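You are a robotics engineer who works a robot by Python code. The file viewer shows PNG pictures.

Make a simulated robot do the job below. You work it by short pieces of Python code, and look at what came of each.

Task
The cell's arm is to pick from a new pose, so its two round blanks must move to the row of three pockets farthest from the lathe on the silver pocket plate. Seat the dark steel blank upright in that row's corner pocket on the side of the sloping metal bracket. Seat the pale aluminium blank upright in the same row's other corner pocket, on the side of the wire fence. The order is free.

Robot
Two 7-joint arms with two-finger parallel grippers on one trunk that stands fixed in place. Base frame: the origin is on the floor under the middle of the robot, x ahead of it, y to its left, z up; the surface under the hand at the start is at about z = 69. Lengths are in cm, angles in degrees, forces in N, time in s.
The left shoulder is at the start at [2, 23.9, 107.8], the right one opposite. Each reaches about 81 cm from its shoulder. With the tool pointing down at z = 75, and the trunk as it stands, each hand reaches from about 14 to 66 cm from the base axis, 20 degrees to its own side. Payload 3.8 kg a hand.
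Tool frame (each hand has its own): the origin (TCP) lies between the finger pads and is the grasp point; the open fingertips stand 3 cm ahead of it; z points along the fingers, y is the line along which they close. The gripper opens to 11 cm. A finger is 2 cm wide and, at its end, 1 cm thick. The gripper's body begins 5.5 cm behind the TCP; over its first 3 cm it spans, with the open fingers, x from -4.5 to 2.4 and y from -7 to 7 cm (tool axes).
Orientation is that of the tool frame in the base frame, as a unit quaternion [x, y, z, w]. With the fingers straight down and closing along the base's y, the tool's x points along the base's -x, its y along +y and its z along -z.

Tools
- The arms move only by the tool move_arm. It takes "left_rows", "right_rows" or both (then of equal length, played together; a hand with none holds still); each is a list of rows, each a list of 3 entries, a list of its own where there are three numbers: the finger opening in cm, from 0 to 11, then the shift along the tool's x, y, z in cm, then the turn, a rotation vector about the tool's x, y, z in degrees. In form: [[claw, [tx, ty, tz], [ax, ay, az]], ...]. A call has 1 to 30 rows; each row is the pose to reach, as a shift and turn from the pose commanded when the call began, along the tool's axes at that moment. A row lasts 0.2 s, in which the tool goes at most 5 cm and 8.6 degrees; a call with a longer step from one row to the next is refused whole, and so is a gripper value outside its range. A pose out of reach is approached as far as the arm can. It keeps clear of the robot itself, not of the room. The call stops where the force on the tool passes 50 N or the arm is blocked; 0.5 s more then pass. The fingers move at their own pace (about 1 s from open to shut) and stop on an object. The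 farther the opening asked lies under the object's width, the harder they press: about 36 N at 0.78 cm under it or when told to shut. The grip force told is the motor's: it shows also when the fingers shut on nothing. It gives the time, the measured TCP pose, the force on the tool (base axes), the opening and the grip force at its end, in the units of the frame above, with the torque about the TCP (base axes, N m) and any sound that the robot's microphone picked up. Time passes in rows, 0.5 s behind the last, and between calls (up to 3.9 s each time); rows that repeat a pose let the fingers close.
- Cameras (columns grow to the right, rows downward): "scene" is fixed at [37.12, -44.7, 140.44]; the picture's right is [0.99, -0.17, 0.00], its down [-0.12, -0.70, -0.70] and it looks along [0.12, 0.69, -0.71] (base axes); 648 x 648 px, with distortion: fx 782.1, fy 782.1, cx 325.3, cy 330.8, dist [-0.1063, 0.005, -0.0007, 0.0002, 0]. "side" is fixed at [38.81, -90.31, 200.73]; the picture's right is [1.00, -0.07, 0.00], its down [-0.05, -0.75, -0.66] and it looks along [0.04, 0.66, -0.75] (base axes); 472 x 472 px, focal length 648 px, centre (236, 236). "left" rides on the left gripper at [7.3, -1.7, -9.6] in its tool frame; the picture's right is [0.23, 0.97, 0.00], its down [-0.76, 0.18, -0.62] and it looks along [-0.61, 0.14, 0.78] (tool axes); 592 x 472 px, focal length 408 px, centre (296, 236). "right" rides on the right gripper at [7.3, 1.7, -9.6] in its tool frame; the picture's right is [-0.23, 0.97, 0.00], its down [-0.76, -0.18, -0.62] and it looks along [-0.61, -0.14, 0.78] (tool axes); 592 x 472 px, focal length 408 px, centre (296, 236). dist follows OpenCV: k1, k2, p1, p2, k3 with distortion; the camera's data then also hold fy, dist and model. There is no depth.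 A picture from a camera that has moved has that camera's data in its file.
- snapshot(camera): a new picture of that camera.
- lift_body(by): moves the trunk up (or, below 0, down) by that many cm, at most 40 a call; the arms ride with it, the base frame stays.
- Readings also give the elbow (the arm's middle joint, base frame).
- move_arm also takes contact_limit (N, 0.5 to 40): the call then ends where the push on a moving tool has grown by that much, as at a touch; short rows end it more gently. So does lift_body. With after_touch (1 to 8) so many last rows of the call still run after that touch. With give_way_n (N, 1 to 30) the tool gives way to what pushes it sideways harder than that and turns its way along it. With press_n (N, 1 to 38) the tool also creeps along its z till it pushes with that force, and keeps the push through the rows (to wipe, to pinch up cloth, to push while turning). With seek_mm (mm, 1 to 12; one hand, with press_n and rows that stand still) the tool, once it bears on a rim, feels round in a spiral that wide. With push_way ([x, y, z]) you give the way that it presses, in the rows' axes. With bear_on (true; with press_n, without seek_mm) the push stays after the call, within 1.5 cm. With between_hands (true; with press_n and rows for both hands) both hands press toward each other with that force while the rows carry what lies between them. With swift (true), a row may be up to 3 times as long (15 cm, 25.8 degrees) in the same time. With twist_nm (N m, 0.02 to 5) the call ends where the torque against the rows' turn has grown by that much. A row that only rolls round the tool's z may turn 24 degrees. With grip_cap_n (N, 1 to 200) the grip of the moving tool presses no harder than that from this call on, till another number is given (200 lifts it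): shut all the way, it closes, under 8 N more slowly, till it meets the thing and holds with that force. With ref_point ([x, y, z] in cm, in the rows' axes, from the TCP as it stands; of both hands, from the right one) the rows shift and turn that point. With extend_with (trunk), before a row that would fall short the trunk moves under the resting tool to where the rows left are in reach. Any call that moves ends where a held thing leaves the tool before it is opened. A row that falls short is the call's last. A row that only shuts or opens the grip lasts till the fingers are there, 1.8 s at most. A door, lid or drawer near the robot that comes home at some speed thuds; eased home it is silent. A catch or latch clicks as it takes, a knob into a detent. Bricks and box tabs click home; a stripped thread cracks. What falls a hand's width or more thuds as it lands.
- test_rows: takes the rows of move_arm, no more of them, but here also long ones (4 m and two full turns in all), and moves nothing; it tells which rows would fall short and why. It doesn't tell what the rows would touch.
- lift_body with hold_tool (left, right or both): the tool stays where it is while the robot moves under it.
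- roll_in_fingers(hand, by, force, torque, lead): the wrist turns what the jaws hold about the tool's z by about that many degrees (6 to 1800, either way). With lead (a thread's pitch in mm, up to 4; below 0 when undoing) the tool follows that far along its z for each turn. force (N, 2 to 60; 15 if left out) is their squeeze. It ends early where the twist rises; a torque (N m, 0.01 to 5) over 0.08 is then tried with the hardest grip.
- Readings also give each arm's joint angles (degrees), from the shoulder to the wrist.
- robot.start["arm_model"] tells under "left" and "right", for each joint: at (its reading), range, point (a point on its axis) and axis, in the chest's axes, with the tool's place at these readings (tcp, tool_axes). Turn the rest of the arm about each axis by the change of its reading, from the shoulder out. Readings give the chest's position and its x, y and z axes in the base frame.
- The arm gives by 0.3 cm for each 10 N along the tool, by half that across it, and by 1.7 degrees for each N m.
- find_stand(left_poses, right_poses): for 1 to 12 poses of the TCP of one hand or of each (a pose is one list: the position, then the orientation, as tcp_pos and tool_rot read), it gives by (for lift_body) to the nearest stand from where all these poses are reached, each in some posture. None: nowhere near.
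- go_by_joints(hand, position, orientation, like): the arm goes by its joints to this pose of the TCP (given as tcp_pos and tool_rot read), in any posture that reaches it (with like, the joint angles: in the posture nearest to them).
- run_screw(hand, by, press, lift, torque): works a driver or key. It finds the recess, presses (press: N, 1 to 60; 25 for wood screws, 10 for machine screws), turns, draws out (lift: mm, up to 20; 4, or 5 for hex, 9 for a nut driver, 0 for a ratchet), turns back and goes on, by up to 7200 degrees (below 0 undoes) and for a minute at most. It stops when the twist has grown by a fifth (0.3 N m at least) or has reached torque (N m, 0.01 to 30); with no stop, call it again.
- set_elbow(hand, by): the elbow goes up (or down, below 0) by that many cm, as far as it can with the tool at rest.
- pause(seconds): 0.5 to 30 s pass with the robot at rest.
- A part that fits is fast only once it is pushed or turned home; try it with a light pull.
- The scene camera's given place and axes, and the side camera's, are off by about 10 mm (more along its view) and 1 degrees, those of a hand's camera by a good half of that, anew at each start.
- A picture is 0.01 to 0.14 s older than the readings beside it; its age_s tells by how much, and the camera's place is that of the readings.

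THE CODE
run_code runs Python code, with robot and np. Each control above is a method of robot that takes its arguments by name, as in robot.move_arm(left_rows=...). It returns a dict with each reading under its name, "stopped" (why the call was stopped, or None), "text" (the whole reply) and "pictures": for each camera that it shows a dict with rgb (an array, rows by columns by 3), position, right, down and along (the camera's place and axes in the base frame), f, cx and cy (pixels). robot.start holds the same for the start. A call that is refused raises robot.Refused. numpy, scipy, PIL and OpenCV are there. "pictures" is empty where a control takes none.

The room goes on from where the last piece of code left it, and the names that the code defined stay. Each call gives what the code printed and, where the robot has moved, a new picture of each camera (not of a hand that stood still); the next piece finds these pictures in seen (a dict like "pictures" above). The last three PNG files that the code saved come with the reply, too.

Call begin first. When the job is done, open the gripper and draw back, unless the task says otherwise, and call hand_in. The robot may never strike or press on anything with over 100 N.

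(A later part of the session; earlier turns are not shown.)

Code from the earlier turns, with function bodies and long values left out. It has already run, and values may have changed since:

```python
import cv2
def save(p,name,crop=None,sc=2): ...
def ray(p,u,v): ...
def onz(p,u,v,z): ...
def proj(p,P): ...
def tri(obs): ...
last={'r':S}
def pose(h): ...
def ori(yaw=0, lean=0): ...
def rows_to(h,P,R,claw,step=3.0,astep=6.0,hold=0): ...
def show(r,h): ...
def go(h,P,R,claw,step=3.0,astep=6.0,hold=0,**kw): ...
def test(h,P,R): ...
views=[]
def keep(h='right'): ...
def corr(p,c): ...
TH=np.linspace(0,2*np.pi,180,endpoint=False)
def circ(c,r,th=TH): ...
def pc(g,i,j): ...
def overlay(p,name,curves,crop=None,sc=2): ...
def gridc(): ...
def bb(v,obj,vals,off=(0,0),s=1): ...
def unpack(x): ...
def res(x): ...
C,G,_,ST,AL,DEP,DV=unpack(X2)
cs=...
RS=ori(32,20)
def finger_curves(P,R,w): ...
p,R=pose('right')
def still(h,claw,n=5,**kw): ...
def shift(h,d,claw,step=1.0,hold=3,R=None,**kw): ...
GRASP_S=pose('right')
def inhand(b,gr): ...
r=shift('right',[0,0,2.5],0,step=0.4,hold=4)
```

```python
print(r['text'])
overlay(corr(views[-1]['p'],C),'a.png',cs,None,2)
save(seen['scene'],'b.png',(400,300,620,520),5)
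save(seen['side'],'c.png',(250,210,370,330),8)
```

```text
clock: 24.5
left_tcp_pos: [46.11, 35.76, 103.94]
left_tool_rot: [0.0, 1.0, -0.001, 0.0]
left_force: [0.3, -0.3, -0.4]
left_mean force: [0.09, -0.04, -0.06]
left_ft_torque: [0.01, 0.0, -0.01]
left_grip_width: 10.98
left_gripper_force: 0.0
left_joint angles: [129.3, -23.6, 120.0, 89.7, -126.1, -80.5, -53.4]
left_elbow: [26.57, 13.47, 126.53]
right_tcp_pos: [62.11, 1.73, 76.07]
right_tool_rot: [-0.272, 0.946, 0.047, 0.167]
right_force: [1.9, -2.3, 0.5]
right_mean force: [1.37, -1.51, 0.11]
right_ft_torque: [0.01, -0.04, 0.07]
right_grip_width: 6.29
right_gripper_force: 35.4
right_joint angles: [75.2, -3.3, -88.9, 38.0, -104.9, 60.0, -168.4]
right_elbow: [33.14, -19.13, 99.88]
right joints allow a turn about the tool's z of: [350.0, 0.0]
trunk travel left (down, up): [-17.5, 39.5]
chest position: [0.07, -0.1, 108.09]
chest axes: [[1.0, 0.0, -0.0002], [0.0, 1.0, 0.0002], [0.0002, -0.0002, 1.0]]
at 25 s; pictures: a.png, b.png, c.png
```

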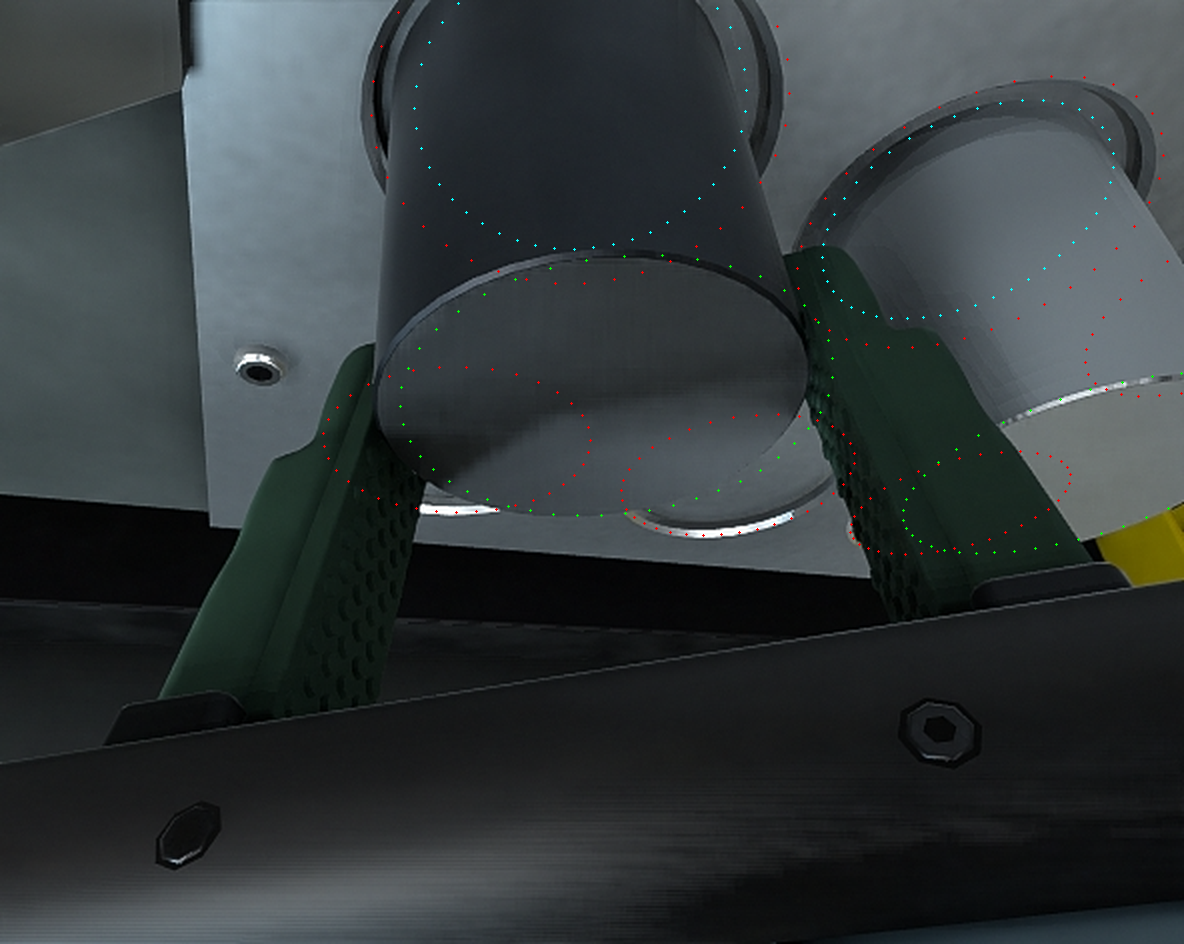

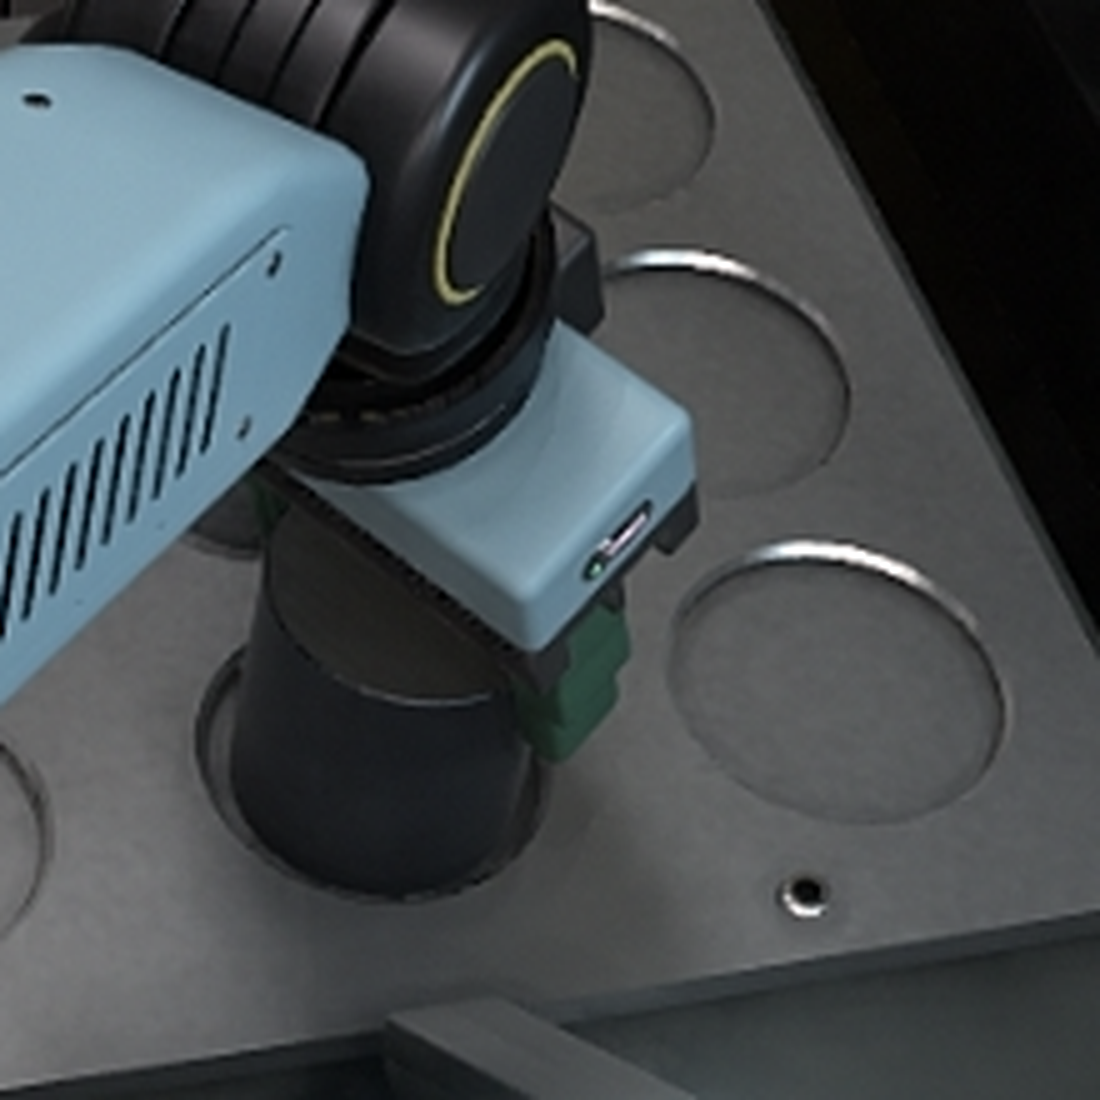

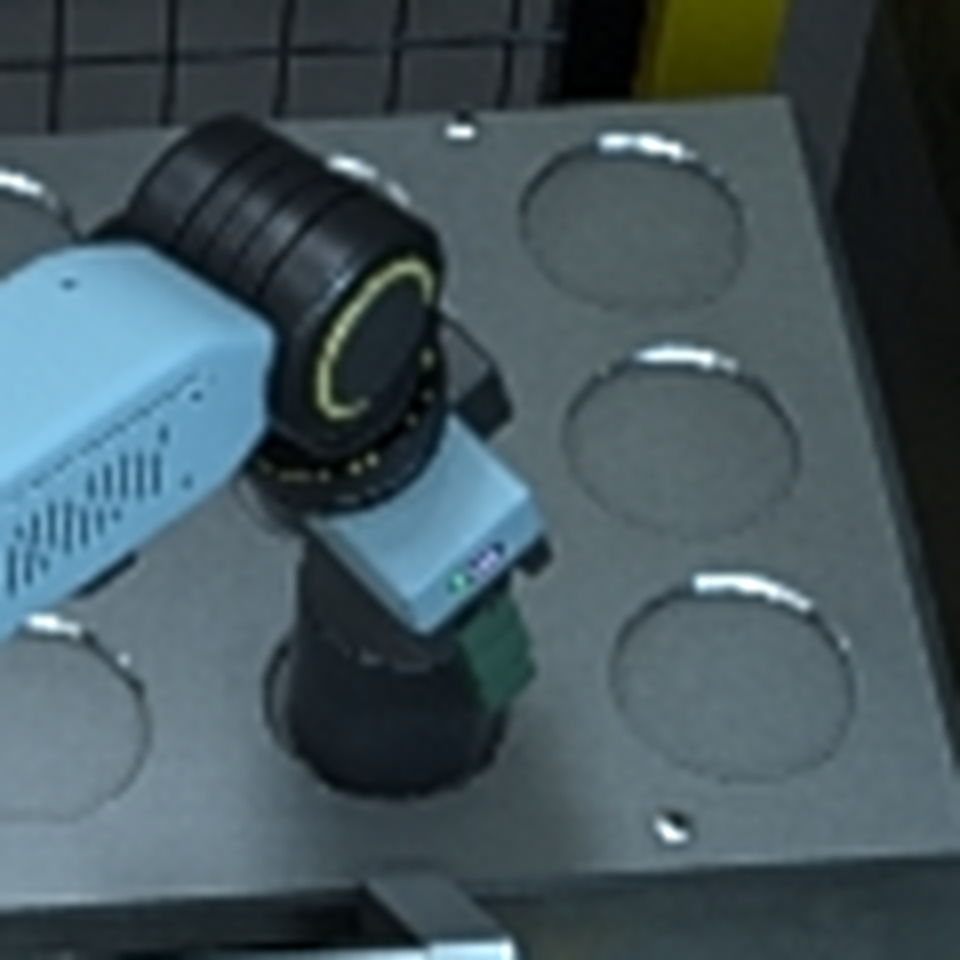

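```python
r=still('right',7.9,6)
RS=ori(28,20)
r=go('right',[62.08,1.72,73.0],RS,7.9,step=0.7,astep=1.5,hold=3,contact_limit=5); keep()
r=robot.move_arm(right_rows=[[w,[0,0,0],[0,0,0]] for w in (7.2,6.8,6.5,6.2,5.8,5.0,4.0,0,0,0)]); last['r']=r; show(r,'right'); print(r.get('right_mean force'))
keep(); GRASP_S=pose('right')
def brief(r,h='right'): print(r['clock'],r['stopped'],r[h+'_tcp_pos'],'F',r[h+'_force'],'mean',r.get(h+'_mean force'),'T',r[h+'_ft_torque'],'w',r[h+'_grip_width'],r[h+'_gripper_force'])
def nudge(d,claw,n=1,hold=2,h='right',**kw):
    p,R=pose(h); t=R.inv().apply(d)
    rows=[[claw,(t*(i+1)/n).tolist(),[0,0,0]] for i in range(n)]; rows+=[rows[-1]]*hold
    r=robot.move_arm(**{h+'_rows':rows},**kw); last['r']=r; brief(r,h); return r
for i in range(7): r=nudge([0,0,0.15],0)
r=robot.pause(seconds=2); last['r']=r; brief(r)
```

```text
t 26.1 stop None pos [61.92, 1.96, 76.04] rot [-0.272, 0.946, 0.047, 0.167] F [-0.2, -0.6, 1.0] T [0.0, 0.02, 0.03] w 7.9 gf 0.1 elbow [33.14, -19.13, 99.88] q [75.1, -3.4, -89.0, 38.2, -104.9, 60.0, -168.2] chest [0.05, -0.08, 108.09]
mean [0.59, -0.4, 0.03]
t 28.1 stop None pos [62.07, 1.68, 73.02] rot [-0.24, 0.955, 0.044, 0.169] F [-0.3, 0.7, -0.7] T [0.0, -0.02, 0.01] w 7.9 gf 0.0 elbow [32.02, -17.57, 98.24] q [72.3, -6.4, -89.6, 31.4, -105.6, 56.6, -167.5] chest [0.05, -0.08, 108.1]
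t 30.6 stop None pos [62.0, 1.86, 72.99] rot [-0.241, 0.955, 0.043, 0.17] F [1.7, 2.4, 0.3] T [-0.03, 0.03, 0.01] w 6.27 gf 35.7 elbow [32.02, -17.57, 98.24] q [72.4, -6.3, -89.7, 31.9, -105.8, 56.6, -167.1] chest [0.07, -0.06, 108.09]
[0.73, 1.64, 0.05]
31.3 None [62.0, 1.86, 72.99] F [1.9, 3.5, -1.9] mean [2.03, 3.25, -2.16] T [-0.02, 0.0, 0.01] w 6.27 36.1
32.0 None [62.03, 1.64, 72.94] F [-2.4, 1.0, -5.6] mean [1.32, 2.94, -5.07] T [0.08, -0.22, 0.02] w 6.27 36.0
32.8 None [61.99, 1.66, 73.04] F [-1.4, 0.8, -10.0] mean [-1.37, 0.32, -9.37] T [-0.11, 0.1, -0.08] w 6.27 35.6
33.4 None [62.09, 1.6, 73.05] F [-0.3, 0.3, -15.9] mean [-0.72, 0.33, -14.92] T [-0.01, -0.02, -0.01] w 6.27 35.7
34.1 None [62.12, 1.59, 73.24] F [-0.1, 0.4, -16.4] mean [-0.12, -0.06, -16.37] T [0.02, -0.01, 0.0] w 6.27 36.0
35.0 None [62.16, 1.66, 73.39] F [0.2, 1.1, -16.8] mean [-0.36, 0.19, -17.29] T [-0.01, -0.02, 0.0] w 6.27 35.4
35.6 None [62.15, 1.71, 73.43] F [-0.3, 1.5, -16.7] mean [-0.32, 0.23, -17.02] T [-0.02, -0.04, 0.0] w 6.27 35.5
37.6 None [62.14, 1.72, 73.43] F [0.9, 0.1, -17.1] mean [0.09, 0.04, -17.3] T [-0.02, 0.01, 0.02] w 6.27 35.4
at 38 s; pictures: scene, right, side
```

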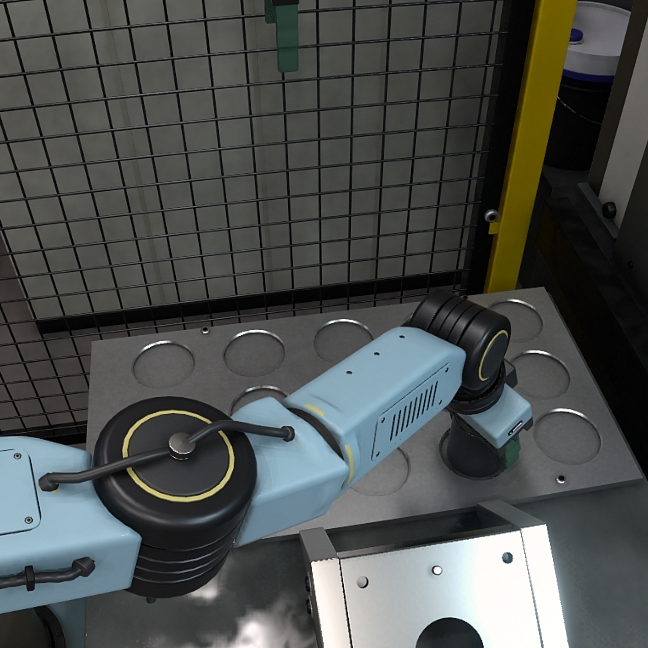

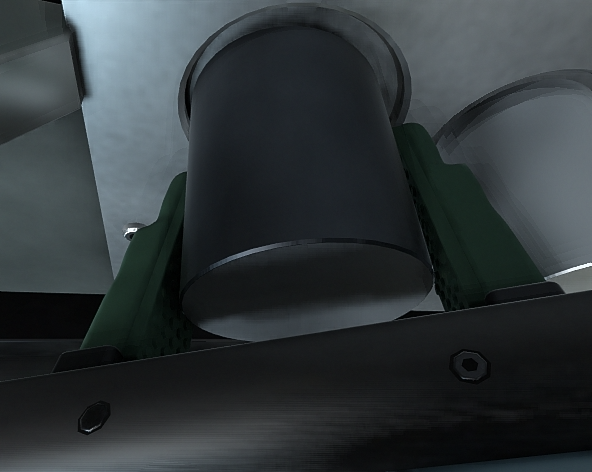

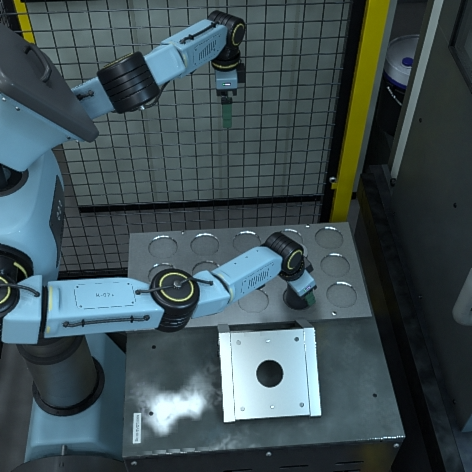

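```python
def rim_v(p,cols=(270,290,310,330,350),lo=100,hi=300):
    g=cv2.GaussianBlur(np.asarray(p['rgb']).astype(np.float32).mean(2),(0,0),0.8); out=[]
    for c in cols:
        col=g[lo:hi,c-2:c+3].mean(1); d=np.abs(np.diff(col)); out.append(lo+int(d.argmax()))
    return out
vi_gs=len(views)-1
print('at grip',rim_v(views[vi_gs]['p']))
keep(); print('now',rim_v(views[-1]['p']))
def smooth(d,claw,n=28,hold=2,h='right',drot=None,**kw):
    p,R=pose(h); t=R.inv().apply(d); a=np.zeros(3) if drot is None else R.inv().apply(drot)
    tt=(np.arange(n)+0.5)/n; v=np.minimum(1,np.minimum(tt,1-tt)/0.25); v=np.sin(v*np.pi/2)**2; s=np.cumsum(v)/v.sum()
    rows=[[claw,(t*x).tolist(),(a*x).tolist()] for x in s]; rows+=[rows[-1]]*hold
    r=robot.move_arm(**{h+'_rows':rows},**kw); last['r']=r; brief(r,h); return r
r=smooth([0,0,0.9],0); keep(); print('lifted',rim_v(views[-1]['p']))
overlay(corr(views[-1]['p'],C),'a.png',gridc(),None,2)
save(views[vi_gs]['p'],'b.png',None,2)
```

```text
at grip [244, 240, 243, 242, 242]
now [244, 240, 243, 242, 242]
44.4 None [61.98, 1.67, 74.88] F [1.3, 0.0, -16.7] mean [0.01, -0.05, -17.14] T [0.04, 0.02, -0.02] w 6.27 35.7
lifted [244, 240, 243, 242, 242]
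at 44 s; pictures: scene, right, side, a.png, b.png
```

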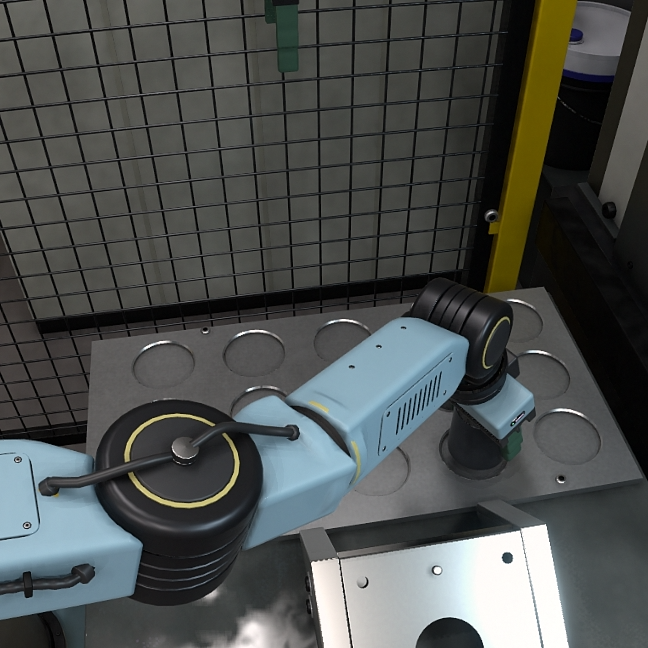

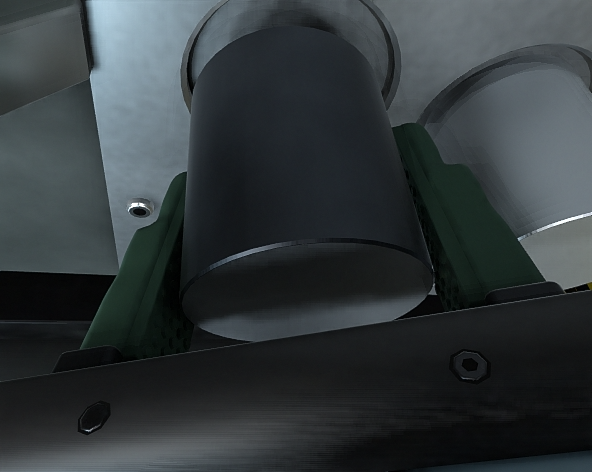

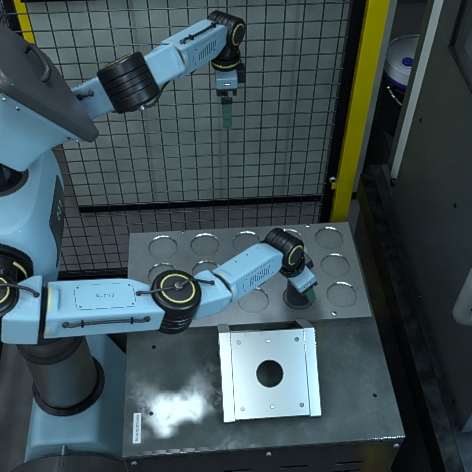

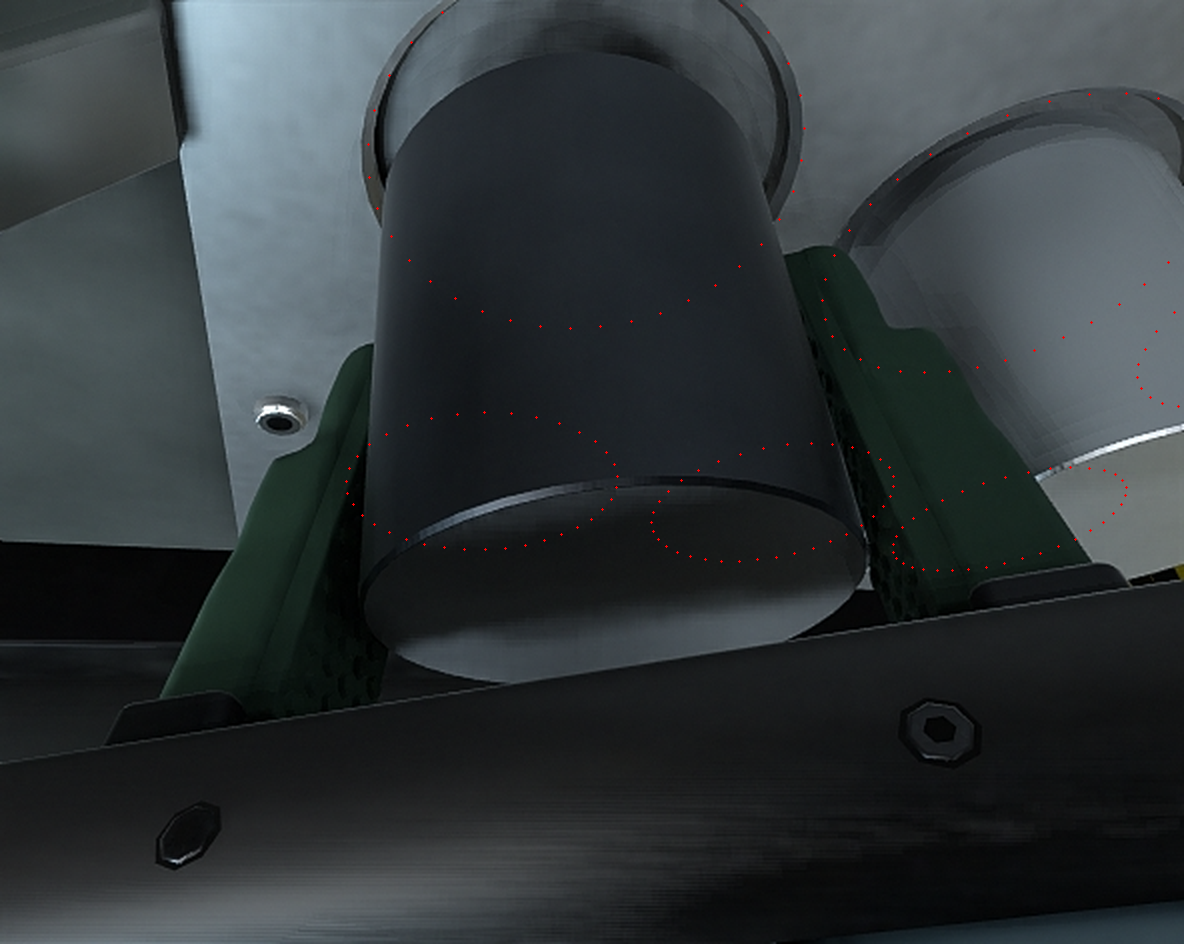

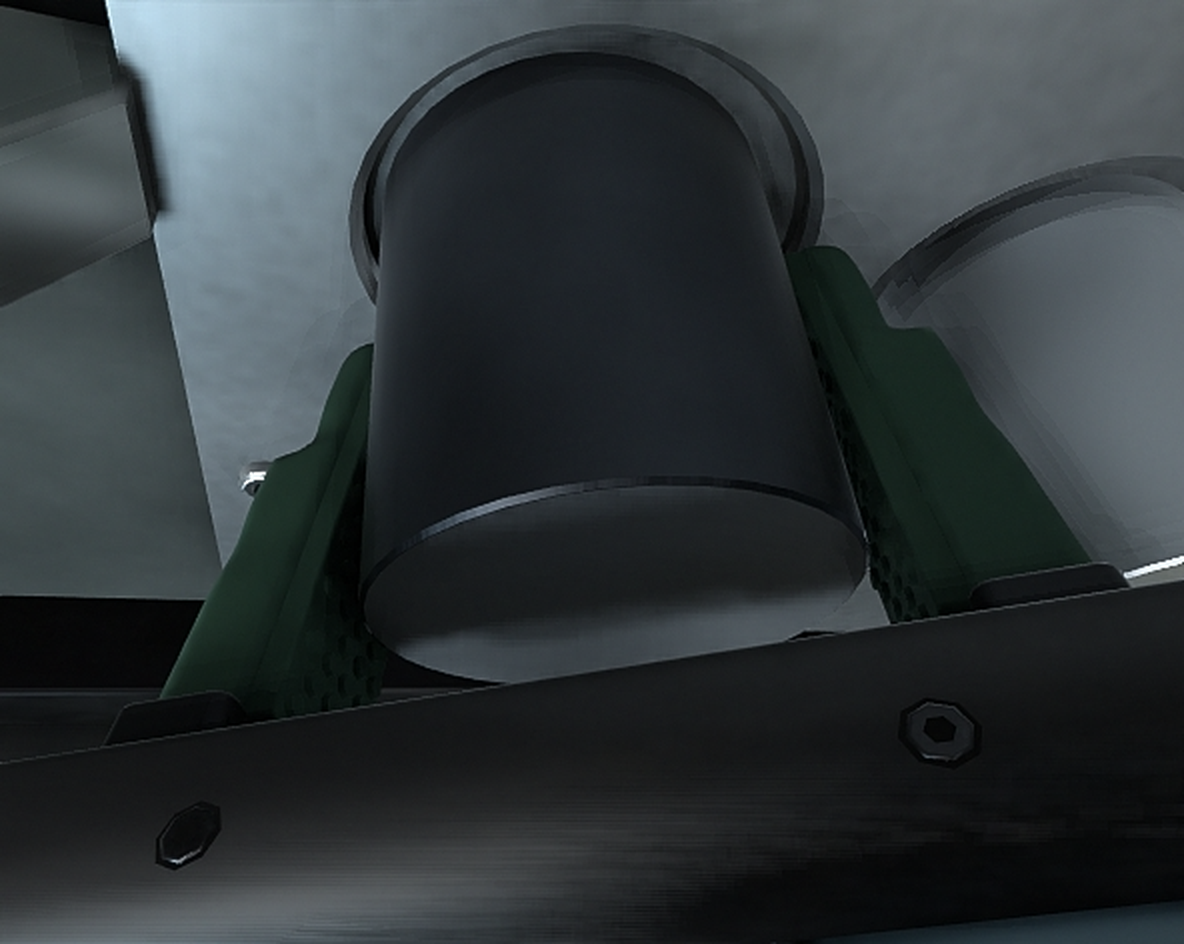

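```python
test('right',[28.55,1.79,74.5],RS)
ref=np.array(rim_v(views[vi_gs]['p']))
def okay(wt):
    s=robot.snapshot(camera='right'); rv=np.array(rim_v(s['pictures']['right'])); fz=last['r']['right_mean force'][2]
    print('  rim',rv,'elbow',last['r']['right_elbow'],'rot',last['r']['right_tool_rot'])
    return np.median(np.abs(rv-ref))<=3 and abs(fz+wt)<2 and not last['r']['stopped']
for d in ([-3,0,0],[-4.5,0,0],[-5,0,0]):
    r=smooth(d,0)
    if not okay(17.2): print('CHECK'); break
```

```text
right [28.55, 1.79, 74.5] every row is in reach
50.5 None [59.04, 1.63, 74.87] F [0.1, -0.7, -17.5] mean [-0.15, -0.07, -17.28] T [0.01, 0.02, 0.01] w 6.27 35.7
  rim [244 240 243 242 242] elbow [33.18, -22.55, 99.09] rot [-0.242, 0.955, 0.044, 0.168]
56.6 None [54.65, 1.67, 74.91] F [0.2, 0.4, -17.2] mean [0.06, -0.02, -16.96] T [0.01, -0.05, 0.01] w 6.27 35.7
  rim [248 245 297 294 237] elbow [33.3, -26.2, 99.37] rot [-0.242, 0.955, 0.044, 0.168]
CHECK
at 57 s; pictures: scene, right, side
```

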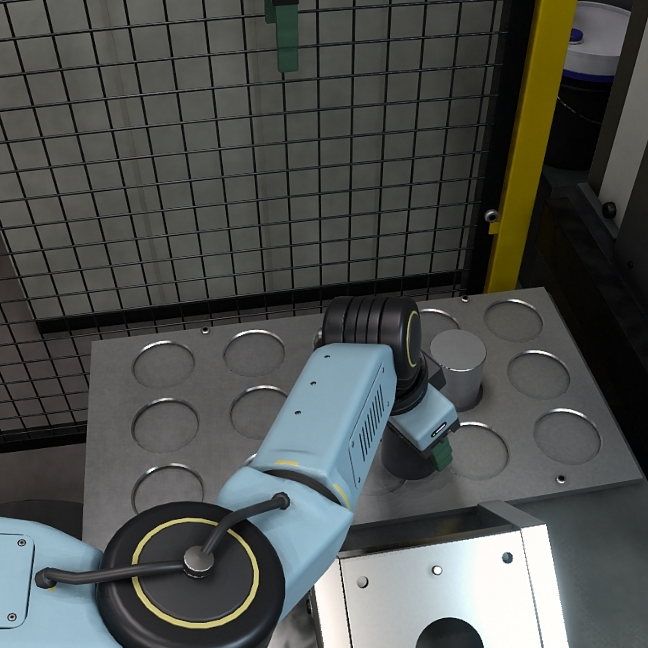

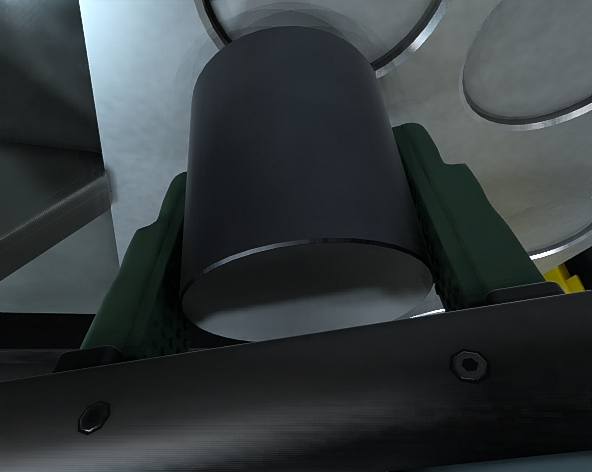

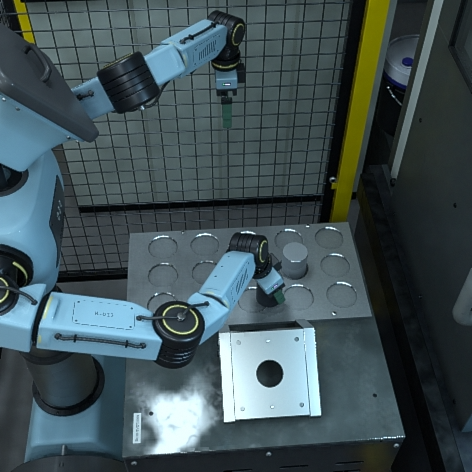

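```python
def foot_v(p,cols=(270,285,300,315),lo=3,hi=70):
    g=cv2.GaussianBlur(np.asarray(p['rgb']).astype(np.float32).mean(2),(0,0),0.8); out=[]
    for c in cols:
        col=g[lo:hi,c-2:c+3].mean(1); d=np.abs(np.diff(col)); idx=np.where(d>2.5)[0]
        out.append(lo+int(idx.max()) if len(idx) else -1)
    return np.array(out)
ref=foot_v(seen['right']); print(ref)
def okay(wt):
    s=robot.snapshot(camera='right'); rv=foot_v(s['pictures']['right']); fz=last['r']['right_mean force'][2]
    print('  foot',rv,'elbow',last['r']['right_elbow'],'rot',last['r']['right_tool_rot'])
    return np.median(np.abs(rv-ref))<=3 and abs(fz+wt)<2 and not last['r']['stopped']
for d in ([-5,0,0],[-5,0,0],[-5,0,0]):
    r=smooth(d,0)
    if not okay(17.2): print('CHECK'); break
```

```text
[28 26 26 28]
62.7 None [49.72, 1.69, 74.94] F [1.0, 0.5, -16.5] mean [0.44, 0.25, -17.24] T [0.01, -0.03, -0.01] w 6.27 36.2
  foot [19 17 18 28] elbow [32.42, -28.42, 98.57] rot [-0.242, 0.955, 0.044, 0.168]
CHECK
at 63 s; pictures: scene, right, side
```

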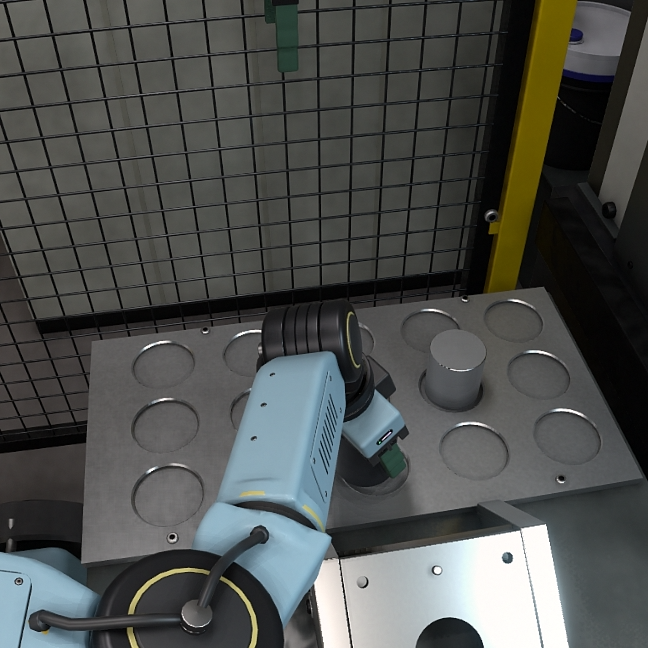

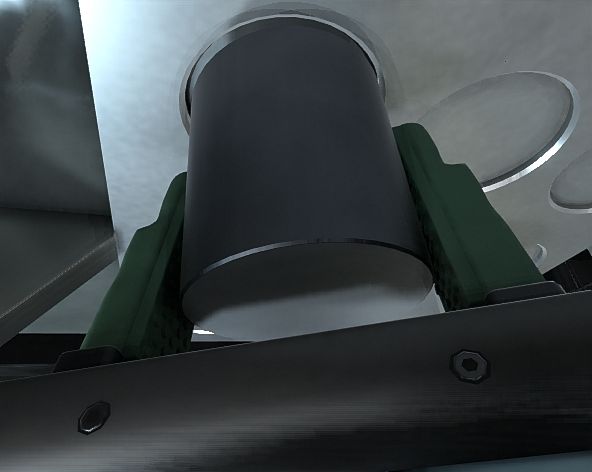

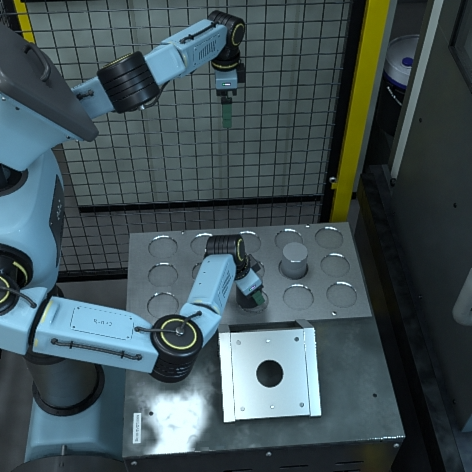

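```python
def okay(wt):
    fz=last['r']['right_mean force'][2]
    print('  elbow',last['r']['right_elbow'],'rot',last['r']['right_tool_rot'])
    return abs(fz+wt)<1.5 and not last['r']['stopped']
for d in ([-5,0,0],[-5,0,0],[-5,0,0]):
    r=smooth(d,0)
    if not okay(17.2): print('CHECK'); break
```

```text
68.8 None [44.74, 1.74, 74.93] F [-1.0, 0.2, -16.6] mean [0.25, -0.04, -17.29] T [0.0, -0.03, -0.02] w 6.27 35.4
  elbow [32.1, -29.79, 98.65] rot [-0.242, 0.955, 0.044, 0.168]
75.1 None [39.72, 1.87, 75.01] F [0.3, -0.2, -16.8] mean [0.09, 0.18, -16.89] T [-0.03, -0.01, -0.02] w 6.27 35.7
  elbow [31.88, -30.78, 97.88] rot [-0.242, 0.955, 0.044, 0.168]
81.2 None [34.74, 1.7, 74.93] F [-0.6, 0.1, -16.7] mean [-0.35, 0.14, -17.02] T [0.01, -0.01, 0.03] w 6.27 35.8
  elbow [31.74, -30.76, 97.15] rot [-0.242, 0.955, 0.044, 0.168]
at 81 s; pictures: scene, right, side
```

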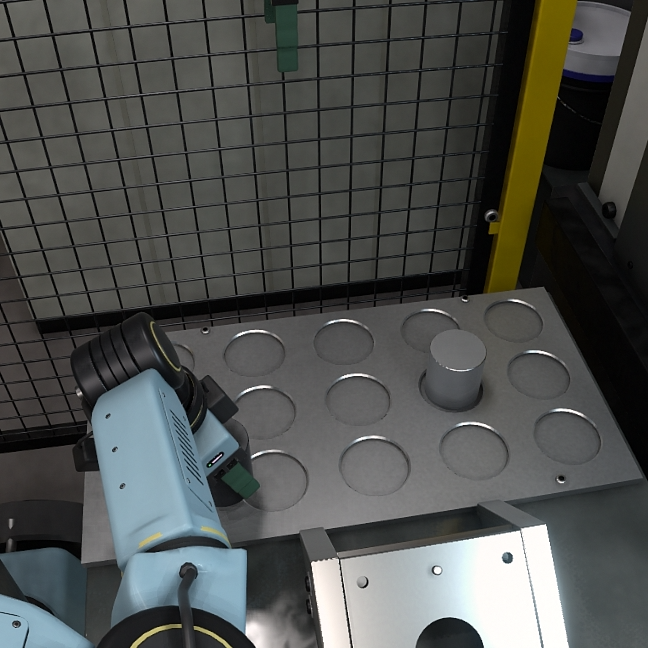

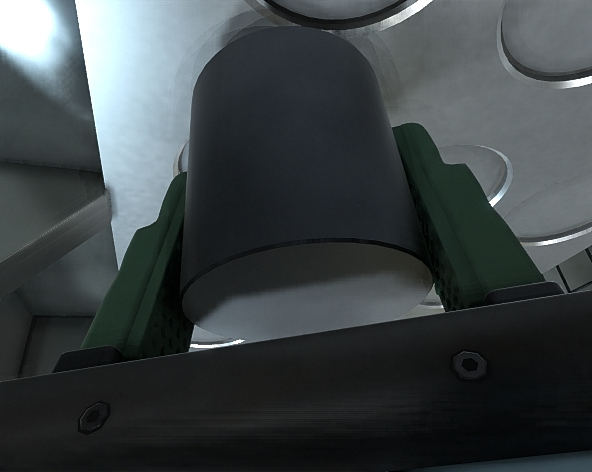

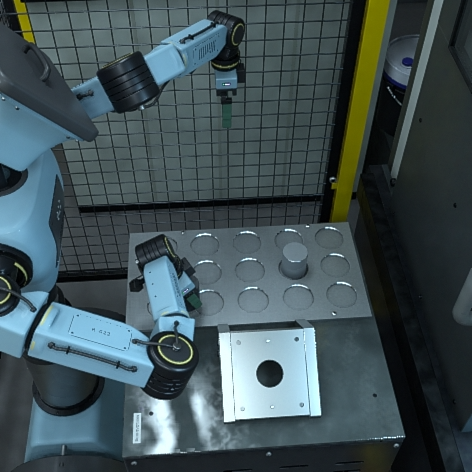

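```python
tgt=pc(G,0,0)
p,R=pose('right'); d=np.r_[tgt[:2]-p[:2],0]
r=smooth(d/2,0); okay(17.2)
p,R=pose('right'); r=smooth(np.r_[tgt[:2]-p[:2],0],0); okay(17.2)
keep()
p,R=pose('right')
zb=G[2]-DEP+(p[2]-72.99)
held=[(circ([p[0],p[1],zb+6.87],3.175,TH[::4]),(0,255,0)),(circ([p[0],p[1],zb],3.175,TH[::4]),(0,255,255))]
overlay(corr(views[-1]['p'],C),'a.png',gridc()+held,(130,0,470,350),3.5)
```

```text
87.3 None [31.45, 1.84, 74.92] F [-0.9, -0.7, -17.4] mean [0.5, 0.16, -16.95] T [0.01, 0.0, -0.02] w 6.27 35.4
  elbow [31.33, -30.3, 96.64] rot [-0.242, 0.955, 0.044, 0.168]
93.4 None [28.52, 1.82, 75.11] F [-0.4, -0.3, -16.9] mean [-0.09, -0.29, -17.03] T [-0.01, -0.03, -0.02] w 6.27 35.6
  elbow [31.37, -30.0, 95.38] rot [-0.242, 0.955, 0.044, 0.168]
at 93 s; pictures: scene, right, side, a.png
```

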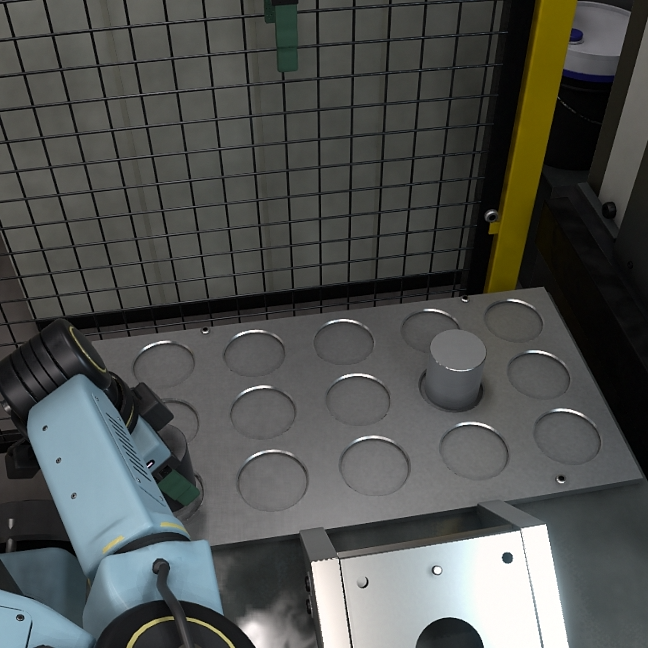

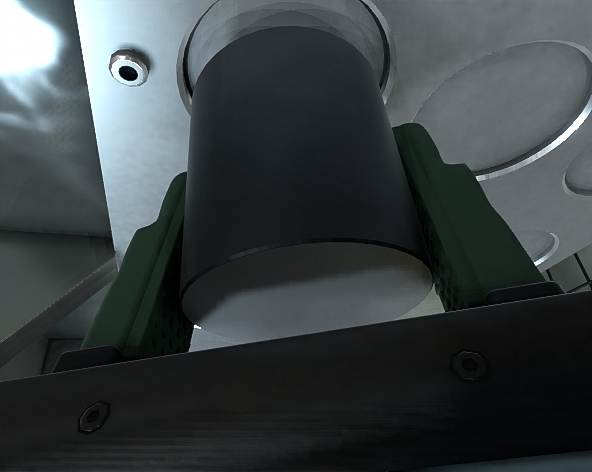

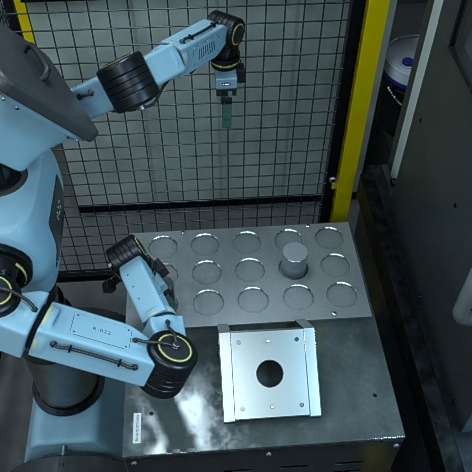

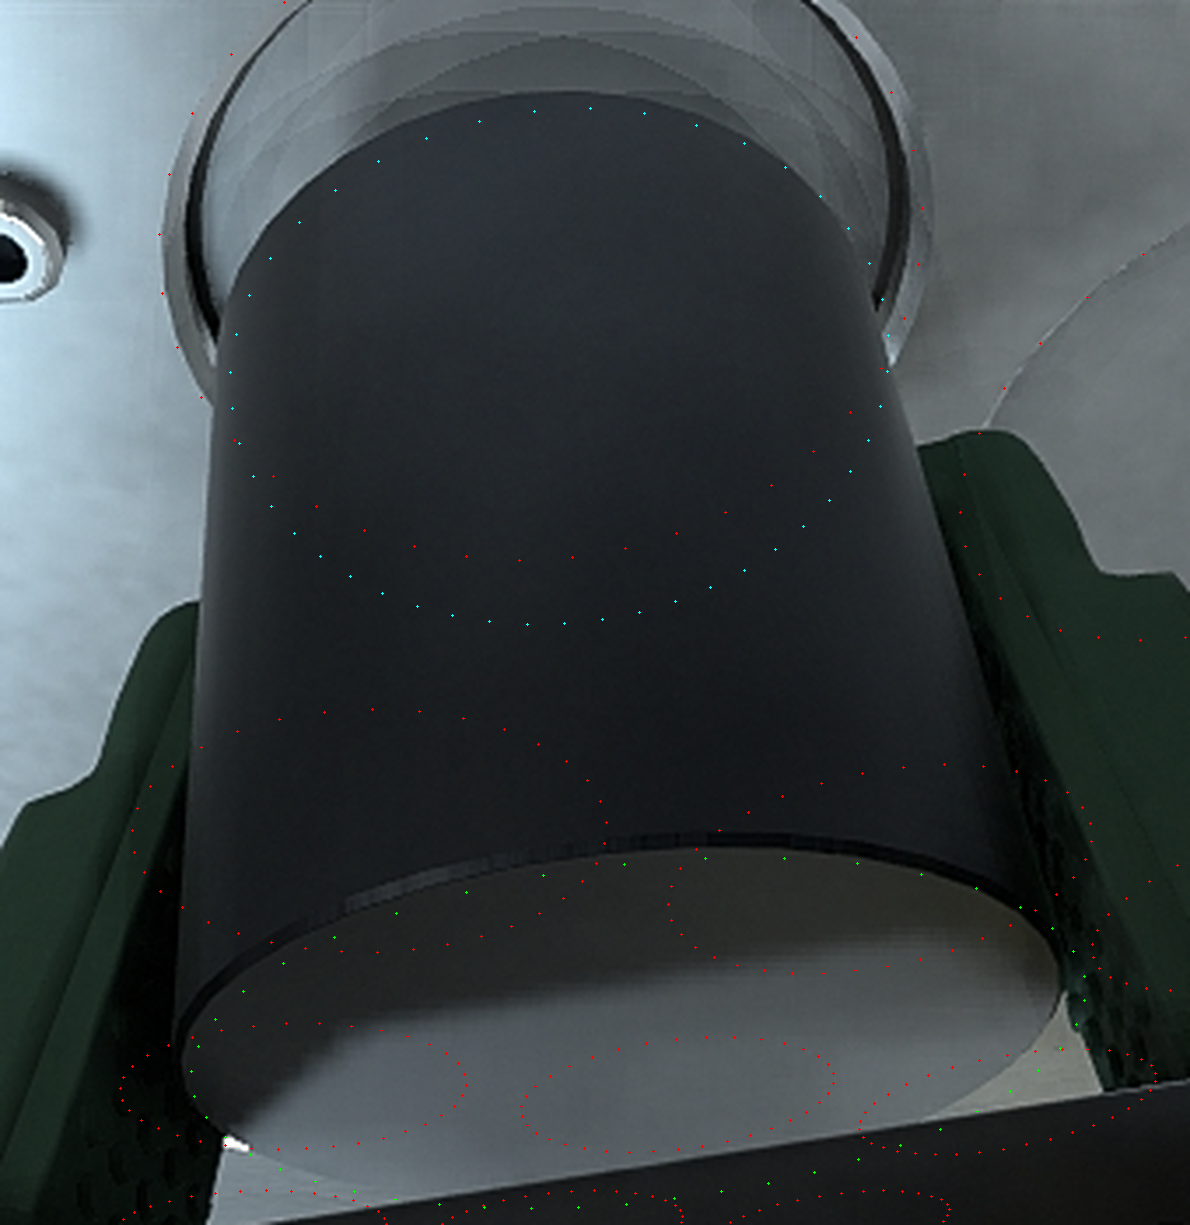

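```python
r=smooth([-0.05,0.15,-1.3],0); keep()
p,R=pose('right')
zb=G[2]-DEP+(p[2]-73.05)
held=[(circ([p[0],p[1],zb+6.87],3.175,TH[::4]),(0,255,0)),(circ([p[0],p[1],zb],3.175,TH[::4]),(0,255,255))]
overlay(corr(views[-1]['p'],C),'a.png',gridc()+held,(130,0,470,200),3.5)
```

```text
99.5 None [28.54, 2.01, 73.78] F [0.0, 0.1, -17.1] mean [0.19, -0.19, -16.88] T [0.01, -0.02, 0.01] w 6.27 35.8
at 100 s; pictures: scene, right, side, a.png
```

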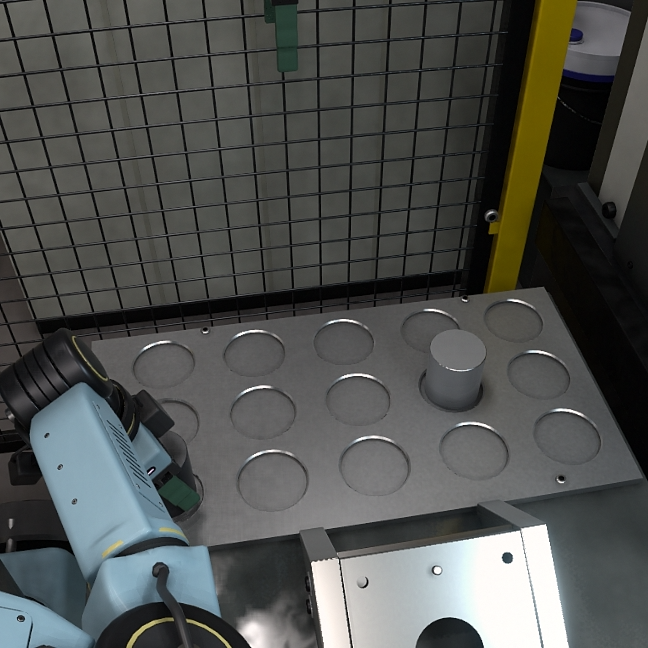

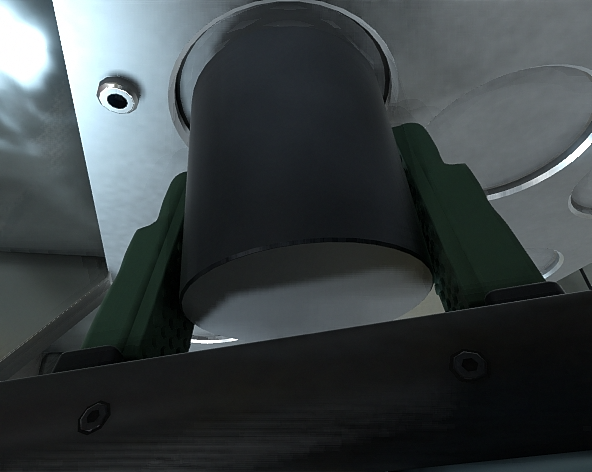

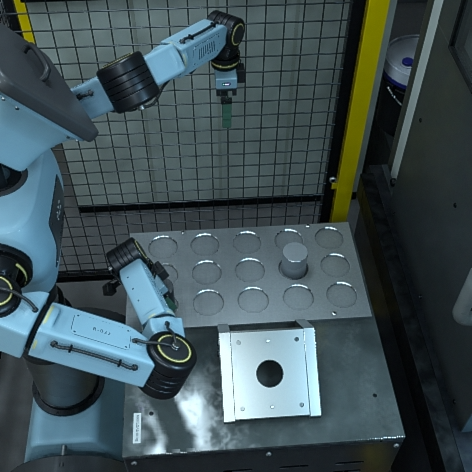

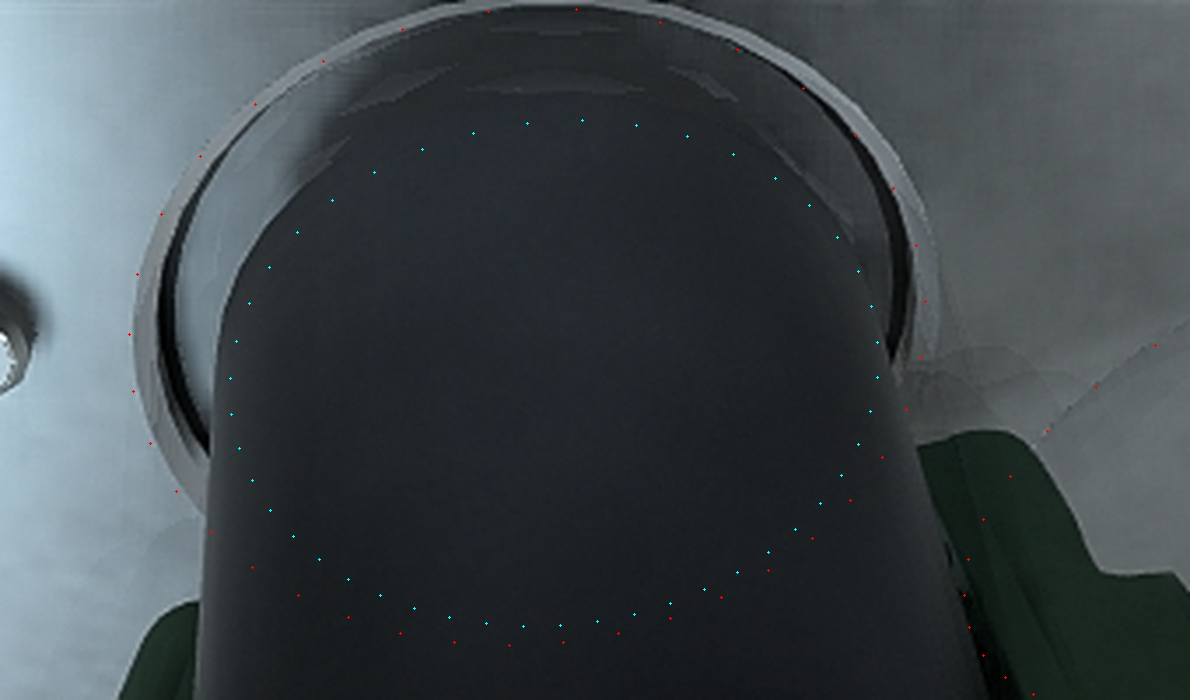

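```python
r=nudge([0.0,-0.06,-0.2],0,n=4)
for i in range(10):
    r=nudge([0,0,-0.15],0,n=3,hold=3)
    if r['right_mean force'][2]>-2.5: break
keep(); save(views[-1]['p'],'a.png',(130,0,470,200),3.5); save(views[vi_gs]['p'],'b.png',(130,0,470,200),3.5)
```

```text
100.8 None [28.56, 1.94, 73.58] F [0.3, -0.8, -16.6] mean [0.27, 0.07, -17.07] T [-0.01, -0.01, 0.0] w 6.27 35.7
102.1 None [28.46, 1.97, 73.47] F [0.3, -0.3, -16.7] mean [-0.3, 0.15, -17.35] T [0.0, -0.02, 0.0] w 6.27 35.3
103.4 None [28.49, 1.91, 73.25] F [0.2, 0.3, -16.8] mean [0.61, -0.34, -17.24] T [0.01, 0.02, -0.02] w 6.27 36.0
104.7 None [28.49, 1.9, 73.13] F [-0.1, 0.1, -16.5] mean [0.1, -0.04, -17.08] T [0.03, -0.01, 0.01] w 6.27 35.8
106.0 None [28.4, 1.97, 72.99] F [0.8, 0.8, -14.0] mean [0.57, 0.7, -14.57] T [-0.06, 0.0, 0.0] w 6.27 35.6
107.3 None [28.43, 1.97, 72.99] F [-1.7, 0.7, -11.3] mean [-0.93, -0.66, -10.54] T [-0.16, 0.01, -0.04] w 6.27 36.2
108.6 None [28.42, 2.0, 72.99] F [1.9, 0.9, -4.9] mean [1.36, -1.24, -3.94] T [-0.29, -0.16, 0.02] w 6.27 35.7
109.9 None [28.4, 1.98, 72.99] F [-0.7, -1.9, -0.4] mean [0.51, 1.79, -0.8] T [0.29, -0.14, -0.01] w 6.27 35.2
at 110 s; pictures: scene, right, side, a.png, b.png
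```

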